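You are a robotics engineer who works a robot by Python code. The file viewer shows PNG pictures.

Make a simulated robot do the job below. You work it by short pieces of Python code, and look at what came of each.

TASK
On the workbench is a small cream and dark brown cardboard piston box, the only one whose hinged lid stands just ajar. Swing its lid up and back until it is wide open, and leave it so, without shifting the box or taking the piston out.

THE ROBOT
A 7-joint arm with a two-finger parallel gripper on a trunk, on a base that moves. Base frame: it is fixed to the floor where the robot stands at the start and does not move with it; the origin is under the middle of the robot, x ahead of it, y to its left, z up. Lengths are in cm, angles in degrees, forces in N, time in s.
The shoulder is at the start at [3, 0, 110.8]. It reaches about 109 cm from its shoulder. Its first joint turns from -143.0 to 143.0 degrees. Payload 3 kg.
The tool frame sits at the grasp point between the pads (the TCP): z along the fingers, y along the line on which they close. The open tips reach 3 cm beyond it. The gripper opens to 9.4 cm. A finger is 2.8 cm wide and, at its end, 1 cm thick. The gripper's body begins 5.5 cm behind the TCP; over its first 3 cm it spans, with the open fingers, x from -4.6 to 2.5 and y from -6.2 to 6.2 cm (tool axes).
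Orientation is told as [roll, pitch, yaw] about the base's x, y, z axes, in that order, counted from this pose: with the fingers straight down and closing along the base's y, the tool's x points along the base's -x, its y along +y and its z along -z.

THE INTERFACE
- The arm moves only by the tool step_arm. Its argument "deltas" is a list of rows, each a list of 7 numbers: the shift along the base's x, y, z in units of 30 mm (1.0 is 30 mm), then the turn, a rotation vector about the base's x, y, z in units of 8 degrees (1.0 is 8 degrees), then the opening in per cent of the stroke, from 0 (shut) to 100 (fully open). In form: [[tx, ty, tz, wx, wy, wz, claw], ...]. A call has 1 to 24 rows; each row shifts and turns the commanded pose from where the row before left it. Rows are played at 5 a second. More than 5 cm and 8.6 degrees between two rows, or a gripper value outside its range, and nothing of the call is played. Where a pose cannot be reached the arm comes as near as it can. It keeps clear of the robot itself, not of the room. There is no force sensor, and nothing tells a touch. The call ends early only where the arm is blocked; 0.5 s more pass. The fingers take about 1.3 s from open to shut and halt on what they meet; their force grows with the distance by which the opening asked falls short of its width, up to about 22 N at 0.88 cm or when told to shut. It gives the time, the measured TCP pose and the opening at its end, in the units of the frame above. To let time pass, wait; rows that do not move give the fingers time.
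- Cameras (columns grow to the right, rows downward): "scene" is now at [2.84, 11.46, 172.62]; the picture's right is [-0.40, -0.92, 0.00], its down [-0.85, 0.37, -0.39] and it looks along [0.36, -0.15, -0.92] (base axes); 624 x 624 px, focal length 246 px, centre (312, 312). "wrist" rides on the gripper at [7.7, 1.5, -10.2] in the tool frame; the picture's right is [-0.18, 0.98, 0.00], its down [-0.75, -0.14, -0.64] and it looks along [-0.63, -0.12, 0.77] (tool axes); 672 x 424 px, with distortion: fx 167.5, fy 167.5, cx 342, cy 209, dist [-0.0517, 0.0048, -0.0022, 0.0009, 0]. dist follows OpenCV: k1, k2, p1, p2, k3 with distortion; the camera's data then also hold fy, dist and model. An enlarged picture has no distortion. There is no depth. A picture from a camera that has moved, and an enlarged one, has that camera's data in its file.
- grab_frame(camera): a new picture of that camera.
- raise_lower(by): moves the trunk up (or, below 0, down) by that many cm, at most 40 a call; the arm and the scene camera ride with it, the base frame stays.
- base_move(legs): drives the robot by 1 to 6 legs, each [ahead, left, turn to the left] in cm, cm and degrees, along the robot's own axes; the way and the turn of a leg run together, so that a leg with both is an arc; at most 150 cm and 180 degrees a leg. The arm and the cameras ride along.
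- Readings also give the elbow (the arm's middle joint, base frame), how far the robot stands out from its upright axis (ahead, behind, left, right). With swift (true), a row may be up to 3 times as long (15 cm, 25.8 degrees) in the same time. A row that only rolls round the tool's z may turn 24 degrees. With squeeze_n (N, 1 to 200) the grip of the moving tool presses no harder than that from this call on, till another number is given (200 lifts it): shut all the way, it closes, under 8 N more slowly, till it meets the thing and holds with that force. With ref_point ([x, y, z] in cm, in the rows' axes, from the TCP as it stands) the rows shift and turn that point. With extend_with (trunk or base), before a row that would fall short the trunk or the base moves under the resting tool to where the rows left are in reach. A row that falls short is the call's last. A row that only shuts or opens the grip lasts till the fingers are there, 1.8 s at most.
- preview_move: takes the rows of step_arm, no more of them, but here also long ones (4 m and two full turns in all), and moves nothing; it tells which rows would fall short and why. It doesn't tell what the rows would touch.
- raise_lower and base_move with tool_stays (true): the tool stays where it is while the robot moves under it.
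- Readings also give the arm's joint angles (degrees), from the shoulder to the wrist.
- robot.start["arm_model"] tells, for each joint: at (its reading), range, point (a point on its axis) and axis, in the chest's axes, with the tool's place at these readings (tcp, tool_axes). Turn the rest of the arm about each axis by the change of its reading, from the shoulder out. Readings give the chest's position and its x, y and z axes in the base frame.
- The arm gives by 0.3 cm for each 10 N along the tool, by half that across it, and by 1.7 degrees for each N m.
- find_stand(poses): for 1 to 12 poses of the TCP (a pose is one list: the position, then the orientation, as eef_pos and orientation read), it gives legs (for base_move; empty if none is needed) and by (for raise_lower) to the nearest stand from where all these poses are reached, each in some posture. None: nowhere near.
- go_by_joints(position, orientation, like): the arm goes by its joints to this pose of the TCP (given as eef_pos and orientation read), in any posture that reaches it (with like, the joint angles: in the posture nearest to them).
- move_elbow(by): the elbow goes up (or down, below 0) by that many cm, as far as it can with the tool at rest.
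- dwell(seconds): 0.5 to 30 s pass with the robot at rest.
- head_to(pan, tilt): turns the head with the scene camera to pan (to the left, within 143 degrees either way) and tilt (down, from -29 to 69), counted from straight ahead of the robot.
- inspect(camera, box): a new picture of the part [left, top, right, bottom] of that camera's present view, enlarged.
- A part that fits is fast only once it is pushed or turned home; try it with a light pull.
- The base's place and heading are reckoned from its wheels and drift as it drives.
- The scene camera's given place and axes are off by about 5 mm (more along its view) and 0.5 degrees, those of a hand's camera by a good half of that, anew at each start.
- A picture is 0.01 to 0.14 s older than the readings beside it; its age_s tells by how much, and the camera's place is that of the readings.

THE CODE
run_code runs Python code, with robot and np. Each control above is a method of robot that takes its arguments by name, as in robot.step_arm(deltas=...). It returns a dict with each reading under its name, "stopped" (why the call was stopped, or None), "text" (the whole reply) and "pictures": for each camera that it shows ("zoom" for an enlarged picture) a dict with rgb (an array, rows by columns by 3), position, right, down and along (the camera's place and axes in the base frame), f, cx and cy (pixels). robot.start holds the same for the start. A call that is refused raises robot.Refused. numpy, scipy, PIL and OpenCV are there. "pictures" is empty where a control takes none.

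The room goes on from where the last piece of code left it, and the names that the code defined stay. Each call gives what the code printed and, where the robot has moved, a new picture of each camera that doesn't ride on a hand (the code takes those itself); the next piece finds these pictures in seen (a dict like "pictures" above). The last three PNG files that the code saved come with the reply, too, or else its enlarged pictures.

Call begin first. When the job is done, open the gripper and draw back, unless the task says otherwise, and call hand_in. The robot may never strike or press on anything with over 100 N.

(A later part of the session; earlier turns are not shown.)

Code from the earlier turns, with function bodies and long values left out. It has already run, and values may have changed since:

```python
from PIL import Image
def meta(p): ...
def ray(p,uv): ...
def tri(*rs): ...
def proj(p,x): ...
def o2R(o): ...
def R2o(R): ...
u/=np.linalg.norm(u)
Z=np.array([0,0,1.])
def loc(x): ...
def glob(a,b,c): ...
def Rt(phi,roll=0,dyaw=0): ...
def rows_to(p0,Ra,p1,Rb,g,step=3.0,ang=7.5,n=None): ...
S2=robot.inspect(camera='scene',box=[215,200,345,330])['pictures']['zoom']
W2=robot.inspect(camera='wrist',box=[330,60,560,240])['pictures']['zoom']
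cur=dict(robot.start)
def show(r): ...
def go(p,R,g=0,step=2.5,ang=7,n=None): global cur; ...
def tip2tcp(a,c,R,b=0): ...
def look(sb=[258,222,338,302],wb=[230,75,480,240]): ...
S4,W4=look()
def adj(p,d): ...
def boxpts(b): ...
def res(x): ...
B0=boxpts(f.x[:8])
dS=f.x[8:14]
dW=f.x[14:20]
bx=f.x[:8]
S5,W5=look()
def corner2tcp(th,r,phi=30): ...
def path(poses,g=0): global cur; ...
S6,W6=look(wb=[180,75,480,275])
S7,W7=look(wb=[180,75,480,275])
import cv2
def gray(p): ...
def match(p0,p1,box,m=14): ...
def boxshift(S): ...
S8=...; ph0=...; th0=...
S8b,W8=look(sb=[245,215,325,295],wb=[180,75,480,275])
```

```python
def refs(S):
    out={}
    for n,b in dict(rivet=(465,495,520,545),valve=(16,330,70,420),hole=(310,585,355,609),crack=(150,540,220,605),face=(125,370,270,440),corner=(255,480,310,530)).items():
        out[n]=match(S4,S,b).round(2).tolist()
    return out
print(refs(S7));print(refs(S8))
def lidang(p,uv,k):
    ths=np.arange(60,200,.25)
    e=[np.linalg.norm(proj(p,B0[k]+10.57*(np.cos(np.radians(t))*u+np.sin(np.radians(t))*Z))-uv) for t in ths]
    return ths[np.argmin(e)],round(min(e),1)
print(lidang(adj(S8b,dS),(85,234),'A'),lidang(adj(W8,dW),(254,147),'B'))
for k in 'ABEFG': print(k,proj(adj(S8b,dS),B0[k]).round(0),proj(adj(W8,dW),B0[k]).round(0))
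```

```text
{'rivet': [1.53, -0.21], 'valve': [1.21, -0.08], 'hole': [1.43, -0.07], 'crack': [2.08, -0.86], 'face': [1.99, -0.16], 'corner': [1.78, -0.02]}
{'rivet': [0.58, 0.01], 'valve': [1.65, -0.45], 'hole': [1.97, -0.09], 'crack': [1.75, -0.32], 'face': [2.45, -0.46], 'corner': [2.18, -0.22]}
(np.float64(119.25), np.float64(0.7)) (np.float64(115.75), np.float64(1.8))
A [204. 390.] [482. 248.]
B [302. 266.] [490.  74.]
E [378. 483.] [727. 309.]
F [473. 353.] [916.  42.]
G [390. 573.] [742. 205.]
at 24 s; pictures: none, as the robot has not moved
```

```python
def boxshift(S):
    ref=(match(S4,S,(310,585,355,609))+match(S4,S,(16,330,70,420))+match(S4,S,(150,540,220,605)))/3
    return (match(S4,S,(125,370,270,440))-ref).round(2)
base=boxshift(S8);print(base)
for th1 in (121,124,127,130,133,136):
    ph1=min(38+(th1-100)*0.6,58)
    path([corner2tcp(t,8.3,ph) for t,ph in zip(np.linspace(th0,th1,4)[1:],np.linspace(ph0,ph1,4)[1:])])
    th0,ph0=th1,ph1
    S9=robot.inspect(camera='scene',box=[258,222,338,302])['pictures']['zoom']
    sh=boxshift(S9)-base;print(th1,'shift px',sh)
    if np.linalg.norm(sh)>1.3:break
S9b,W9=look(sb=[245,215,325,295],wb=[180,75,480,275])
```

```text
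[ 0.66 -0.17]
{'time': 25.0, 'eef_pos': [64.5, 1.98, 98.67], 'orientation': [-39.0, -0.4, 125.8], 'gripper_width': 0.01, 'joint angles': [10.8, 18.5, -2.0, 26.0, -70.7, -9.8, -56.8], 'elbow': [43.78, -6.3, 137.98], 'stopped': None} loc [-1.54  0.08  8.87]
corner [-2.65  0.06  5.91] 6.48 114.2
corner [-4.21  0.07  7.16] 8.31 120.5
121 shift px [ 0.01 -0.03]
{'time': 26.0, 'eef_pos': [64.81, 2.33, 98.47], 'orientation': [-37.9, 0.3, 126.2], 'gripper_width': 0.01, 'joint angles': [10.3, 18.6, -2.5, 25.6, -72.5, -9.4, -54.1], 'elbow': [44.44, -5.29, 137.96], 'stopped': None} loc [-2.   -0.02  8.67]
corner [-3.05 -0.01  5.68] 6.45 118.2
corner [-4.63 -0.03  6.91] 8.32 123.8
124 shift px [-0.63 -0.15]
{'time': 27.0, 'eef_pos': [65.25, 2.62, 98.11], 'orientation': [-35.9, 0.0, 125.9], 'gripper_width': 0.01, 'joint angles': [10.1, 18.8, -3.3, 25.1, -76.6, -8.8, -47.6], 'elbow': [44.16, -5.05, 138.29], 'stopped': None} loc [-2.52 -0.    8.31]
corner [-3.47 -0.    5.29] 6.33 123.3
corner [-5.09  0.    6.46] 8.22 128.2
127 shift px [-0.05  0.49]
{'time': 27.8, 'eef_pos': [65.27, 2.72, 98.13], 'orientation': [-33.8, -0.1, 125.7], 'gripper_width': 0.01, 'joint angles': [10.6, 18.7, -4.8, 24.5, -82.4, -8.4, -38.9], 'elbow': [44.67, -3.9, 138.28], 'stopped': None} loc [-2.6  -0.07  8.33]
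corner [-3.44 -0.07  5.28] 6.3 123.1
corner [-5.1  -0.06  6.39] 8.18 128.6
130 shift px [-0.05  0.47]
{'time': 28.7, 'eef_pos': [65.98, 3.17, 97.83], 'orientation': [-32.3, 0.0, 125.9], 'gripper_width': 0.01, 'joint angles': [11.3, 19.0, -6.6, 23.7, -87.2, -8.2, -31.0], 'elbow': [44.85, -2.94, 137.97], 'stopped': None} loc [-3.44 -0.02  8.03]
corner [-4.2  -0.02  4.96] 6.5 130.3
corner [-5.89 -0.02  6.02] 8.42 134.4
133 shift px [0.09 0.19]
{'time': 29.7, 'eef_pos': [65.89, 3.2, 97.67], 'orientation': [-31.8, 0.1, 125.8], 'gripper_width': 0.01, 'joint angles': [11.3, 19.1, -6.9, 23.6, -87.8, -8.1, -29.9], 'elbow': [45.24, -2.57, 137.96], 'stopped': None} loc [-3.38 -0.09  7.87]
corner [-4.11 -0.09  4.79] 6.31 130.6
corner [-5.81 -0.09  5.84] 8.24 134.9
136 shift px [-0.04  0.37]
at 30 s; pictures: scene, a.png, b.png
```

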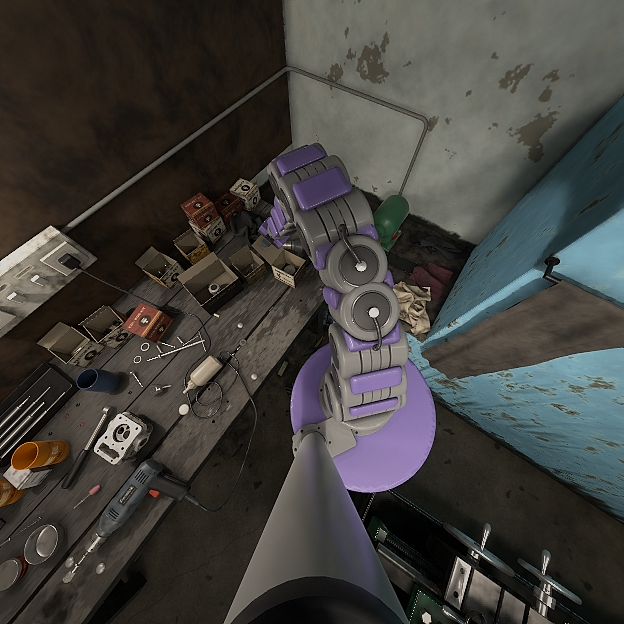

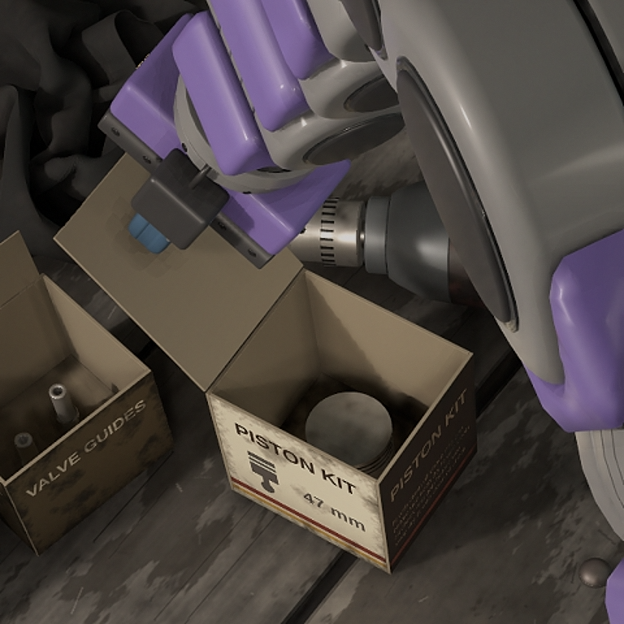

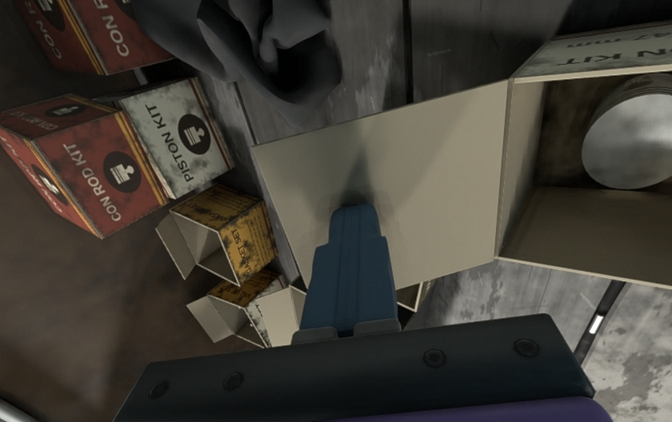

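```python
print('before',lidang(adj(S9b,dS),(54,238),'A'))
Rc=o2R(cur['orientation'])
go(np.array(cur['eef_pos'])-5*Rc[:,2],Rc,step=0.6)
cur=robot.dwell(seconds=2)
S10,W10=look(sb=[245,215,325,295],wb=[180,75,480,275])
```

```text
before (np.float64(135.75), np.float64(1.6))
{'time': 31.9, 'eef_pos': [63.78, 1.73, 101.91], 'orientation': [-31.8, 0.1, 125.8], 'gripper_width': 0.01, 'joint angles': [13.0, 16.5, -7.5, 25.3, -89.3, -9.0, -28.9], 'elbow': [42.94, -3.27, 141.89], 'stopped': None} loc [-0.81 -0.14 12.11]
at 34 s; pictures: scene, a.png, b.png
```

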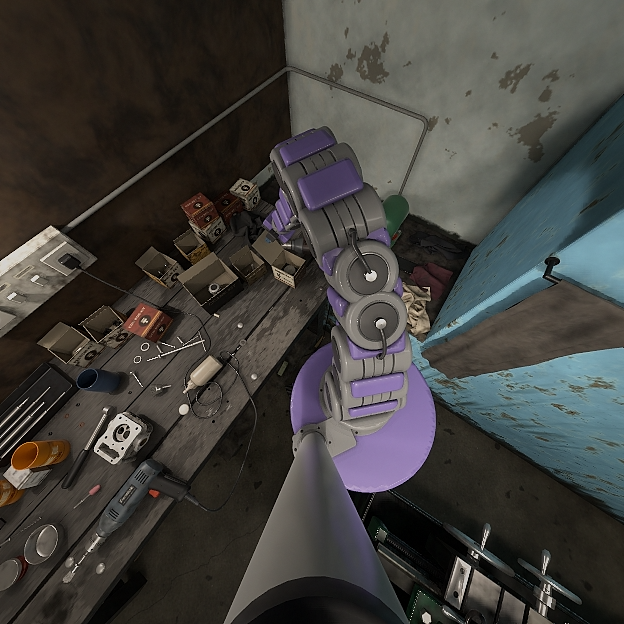

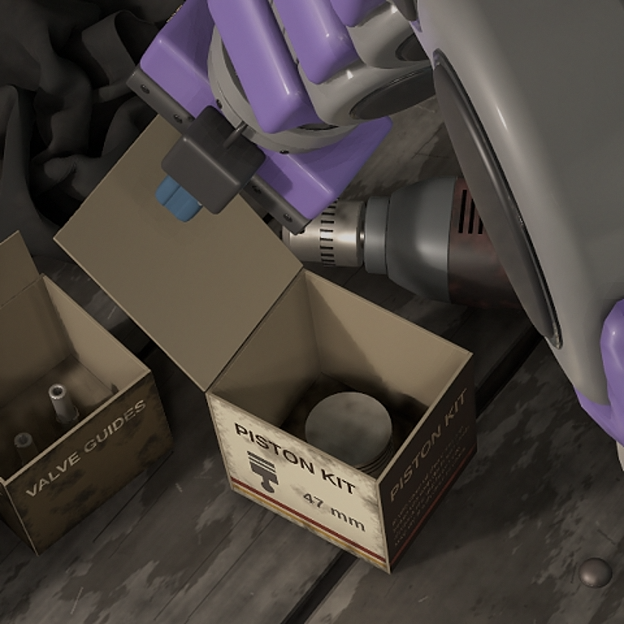

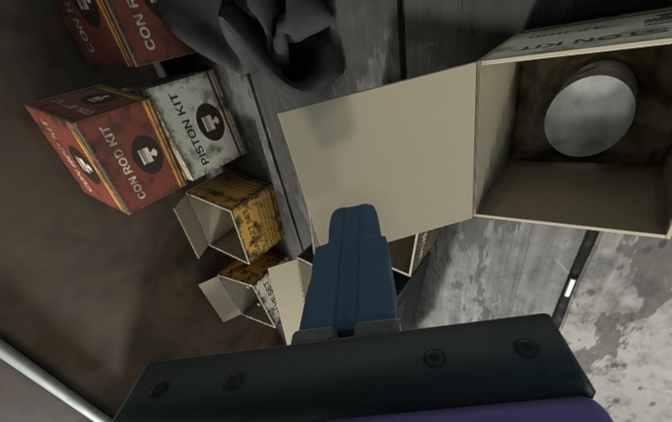

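```python
go(*corner2tcp(131,8.3,58),step=0.6)
th0=131
for th1 in (137,140,143,146,149,152):
    path([corner2tcp(t,8.3,58) for t in np.linspace(th0,th1,4)[1:]])
    th0=th1
    S11=robot.inspect(camera='scene',box=[258,222,338,302])['pictures']['zoom']
    sh=boxshift(S11)-base;print(th1,'shift px',sh)
    if np.linalg.norm(sh)>1.3:break
S11b,W11=look(sb=[245,215,325,295],wb=[180,75,480,275])
```

```text
{'time': 35.9, 'eef_pos': [65.81, 2.73, 98.14], 'orientation': [-32.1, -0.2, 126.0], 'gripper_width': 0.01, 'joint angles': [12.4, 18.9, -7.5, 23.8, -87.4, -8.5, -29.9], 'elbow': [45.01, -2.91, 138.3], 'stopped': None} loc [-3.04  0.24  8.34]
{'time': 36.9, 'eef_pos': [66.1, 3.4, 97.39], 'orientation': [-32.0, -0.1, 125.8], 'gripper_width': 0.01, 'joint angles': [12.0, 19.3, -7.6, 23.5, -87.0, -8.3, -29.8], 'elbow': [45.3, -2.34, 137.45], 'stopped': None} loc [-3.67 -0.13  7.59]
corner [-4.41 -0.14  4.51] 6.31 134.4
corner [-6.11 -0.13  5.57] 8.27 137.6
137 shift px [-0.1   0.32]
{'time': 37.7, 'eef_pos': [66.43, 3.39, 97.12], 'orientation': [-32.2, 0.2, 125.8], 'gripper_width': 0.01, 'joint angles': [11.7, 19.5, -7.5, 23.4, -86.0, -8.1, -31.0], 'elbow': [45.15, -2.39, 137.5], 'stopped': None} loc [-3.93  0.07  7.32]
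corner [-4.68  0.08  4.24] 6.32 137.8
corner [-6.38  0.08  5.31] 8.3 140.2
140 shift px [0.18 0.31]
{'time': 38.6, 'eef_pos': [66.57, 3.52, 96.9], 'orientation': [-31.7, -0.1, 126.3], 'gripper_width': 0.01, 'joint angles': [12.4, 19.7, -8.2, 22.9, -88.7, -8.3, -27.6], 'elbow': [45.66, -2.94, 136.95], 'stopped': None} loc [-4.12  0.04  7.1 ]
corner [-4.85  0.03  4.02] 6.3 140.3
corner [-6.55  0.03  5.07] 8.28 142.3
143 shift px [0.1  0.09]
{'time': 39.5, 'eef_pos': [66.79, 3.63, 96.32], 'orientation': [-32.1, 0.3, 125.8], 'gripper_width': 0.01, 'joint angles': [11.7, 20.0, -7.8, 22.9, -86.6, -7.9, -29.5], 'elbow': [45.68, -2.2, 136.7], 'stopped': None} loc [-4.36  0.08  6.52]
corner [-5.11  0.1   3.44] 6.16 146.1
corner [-6.81  0.1   4.51] 8.17 146.5
146 shift px [0.13 0.15]
{'time': 40.6, 'eef_pos': [67.09, 4.25, 96.24], 'orientation': [-31.5, -0.1, 125.8], 'gripper_width': 0.01, 'joint angles': [12.0, 20.2, -8.3, 22.5, -88.8, -8.0, -26.3], 'elbow': [46.06, -2.22, 136.25], 'stopped': None} loc [-4.97 -0.24  6.44]
corner [-5.69 -0.25  3.36] 6.61 149.4
corner [-7.39 -0.24  4.4 ] 8.6 149.2
149 shift px [0.11 0.09]
{'time': 41.4, 'eef_pos': [67.09, 3.78, 95.72], 'orientation': [-32.4, 0.1, 125.8], 'gripper_width': 0.01, 'joint angles': [11.8, 20.4, -7.7, 22.6, -86.1, -8.0, -30.2], 'elbow': [46.41, -2.23, 135.9], 'stopped': None} loc [-4.7   0.14  5.92]
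corner [-5.46  0.15  2.85] 6.16 152.4
corner [-7.15  0.15  3.92] 8.15 151.3
152 shift px [-2.99 -2.13]
at 41 s; pictures: scene, a.png, b.png
```

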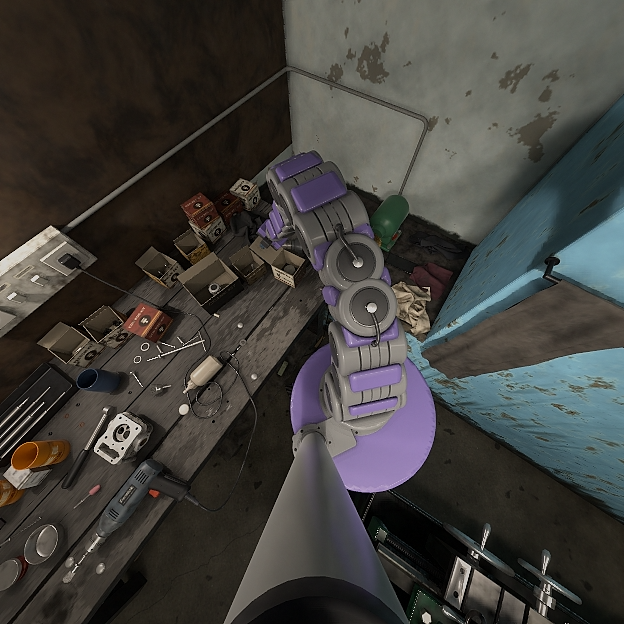

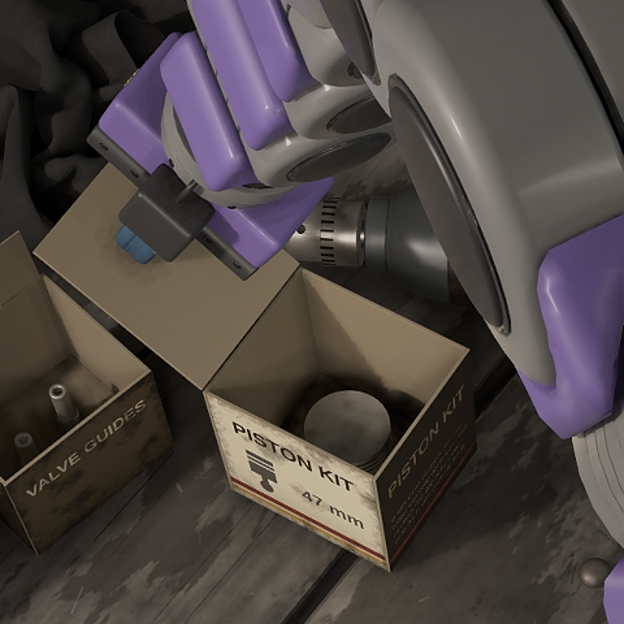

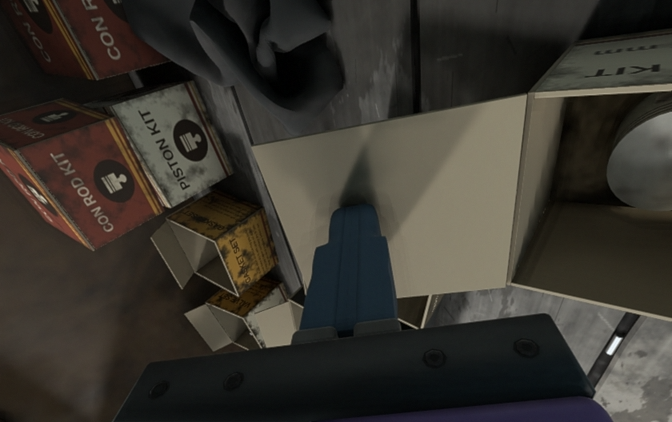

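```python
Rc=o2R(cur['orientation'])
go(np.array(cur['eef_pos'])-1*Rc[:,2],Rc,step=0.15)
go(np.array(cur['eef_pos'])-9*Rc[:,2],Rc,step=1.2)
S12=robot.inspect(camera='scene',box=[258,222,338,302])['pictures']['zoom']
print(boxshift(S12)-base,refs(S12))
S12b,W12=look(sb=[245,215,325,295],wb=[200,55,520,275])
```

```text
{'time': 43.1, 'eef_pos': [66.81, 3.58, 96.55], 'orientation': [-32.4, 0.1, 125.8], 'gripper_width': 0.01, 'joint angles': [12.0, 19.9, -7.8, 23.0, -86.3, -8.1, -30.1], 'elbow': [45.55, -3.01, 136.77], 'stopped': None} loc [-4.35  0.14  6.75]
{'time': 45.2, 'eef_pos': [62.82, 0.87, 104.0], 'orientation': [-32.3, 0.1, 126.2], 'gripper_width': 0.01, 'joint angles': [15.2, 15.2, -8.9, 26.0, -89.4, -10.1, -28.2], 'elbow': [41.61, -3.31, 143.64], 'stopped': None} loc [ 0.47 -0.01 14.2 ]
[-0.97 -0.13] {'rivet': [1.89, -0.43], 'valve': [2.17, -0.83], 'hole': [2.14, -0.56], 'crack': [2.19, -0.76], 'face': [1.86, -1.02], 'corner': [1.99, -1.18]}
at 45 s; pictures: scene, a.png, b.png
```

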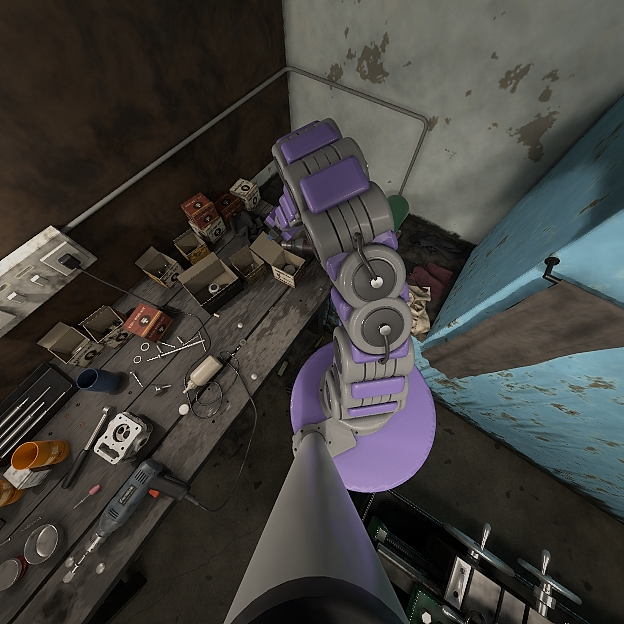

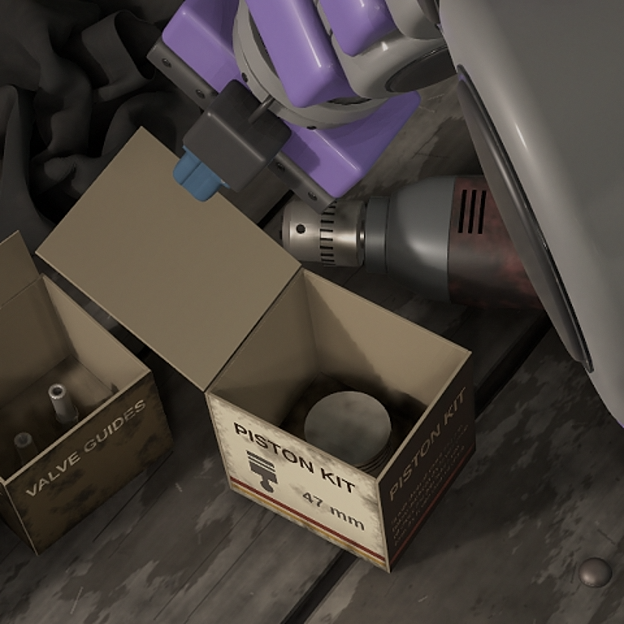

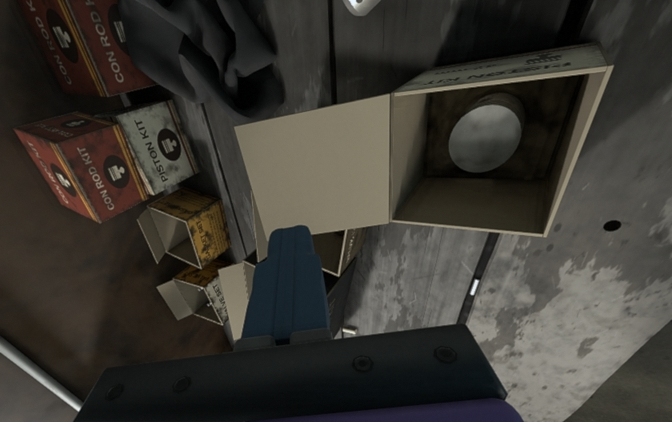

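```python
print('lid',lidang(adj(S12b,dS),(36,253),'A'),lidang(adj(S12b,dS),(141,126),'B'))
go(glob(12,6,24),Rt(58,-90),step=2)
go(glob(20,10,26),Rt(58,-90),g=100,step=2)
cur=robot.dwell(seconds=5);show(cur)
S13=robot.inspect(camera='scene',box=[258,222,338,302])['pictures']['zoom'];print(boxshift(S13),refs(S13))
S13b=robot.inspect(camera='scene',box=[245,215,325,295])['pictures']['zoom'];Image.fromarray(S13b['rgb']).save('a.png')
S14=robot.inspect(camera='scene',box=[130,160,350,380])['pictures']['zoom'];Image.fromarray(S14['rgb']).save('b.png')
```

```text
lid (np.float64(152.25), np.float64(1.1)) (np.float64(150.5), np.float64(0.7))
{'time': 47.4, 'eef_pos': [57.06, -10.92, 113.83], 'orientation': [-32.2, 0.0, 125.7], 'gripper_width': 0.01, 'joint angles': [33.7, 9.8, -13.7, 26.7, -102.3, -16.4, -20.4], 'elbow': [34.82, -9.12, 150.82], 'stopped': None} loc [12.05  6.16 24.03]
{'time': 49.5, 'eef_pos': [52.76, -18.58, 115.71], 'orientation': [-32.2, -0.3, 126.1], 'gripper_width': 9.39, 'joint angles': [44.6, 9.2, -13.1, 26.2, -109.3, -18.8, -23.9], 'elbow': [31.43, -14.43, 152.24], 'stopped': None} loc [20.03  9.84 25.91]
{'time': 54.5, 'eef_pos': [52.76, -18.6, 115.71], 'orientation': [-32.2, -0.3, 126.1], 'gripper_width': 9.39, 'joint angles': [44.6, 9.2, -13.1, 26.2, -109.3, -18.8, -23.8], 'elbow': [31.43, -14.43, 152.24], 'stopped': None} loc [20.04  9.86 25.91]
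[-0.3  -1.86] {'rivet': [0.65, -7.15], 'valve': [-2.9, -8.18], 'hole': [-0.34, -6.68], 'crack': [-2.04, -6.11], 'face': [-2.06, -8.85], 'corner': [-0.98, -7.99]}
at 55 s; pictures: scene, a.png, b.png
```

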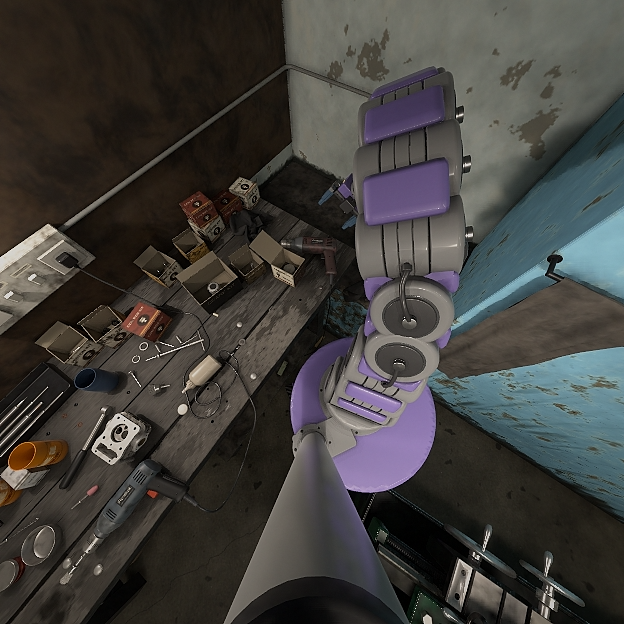

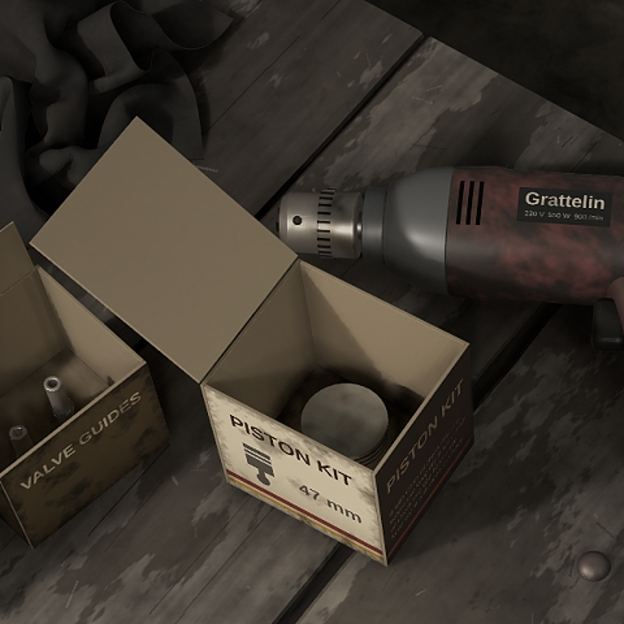

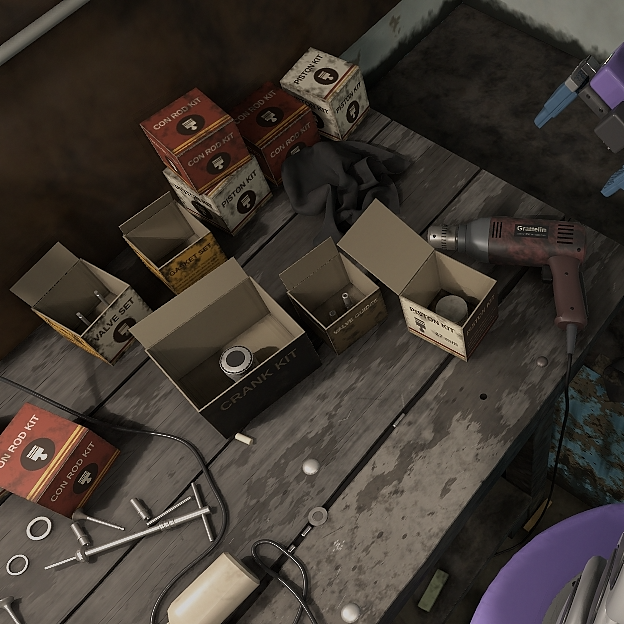

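Request:
hand_in()

```text
Handed in.
```

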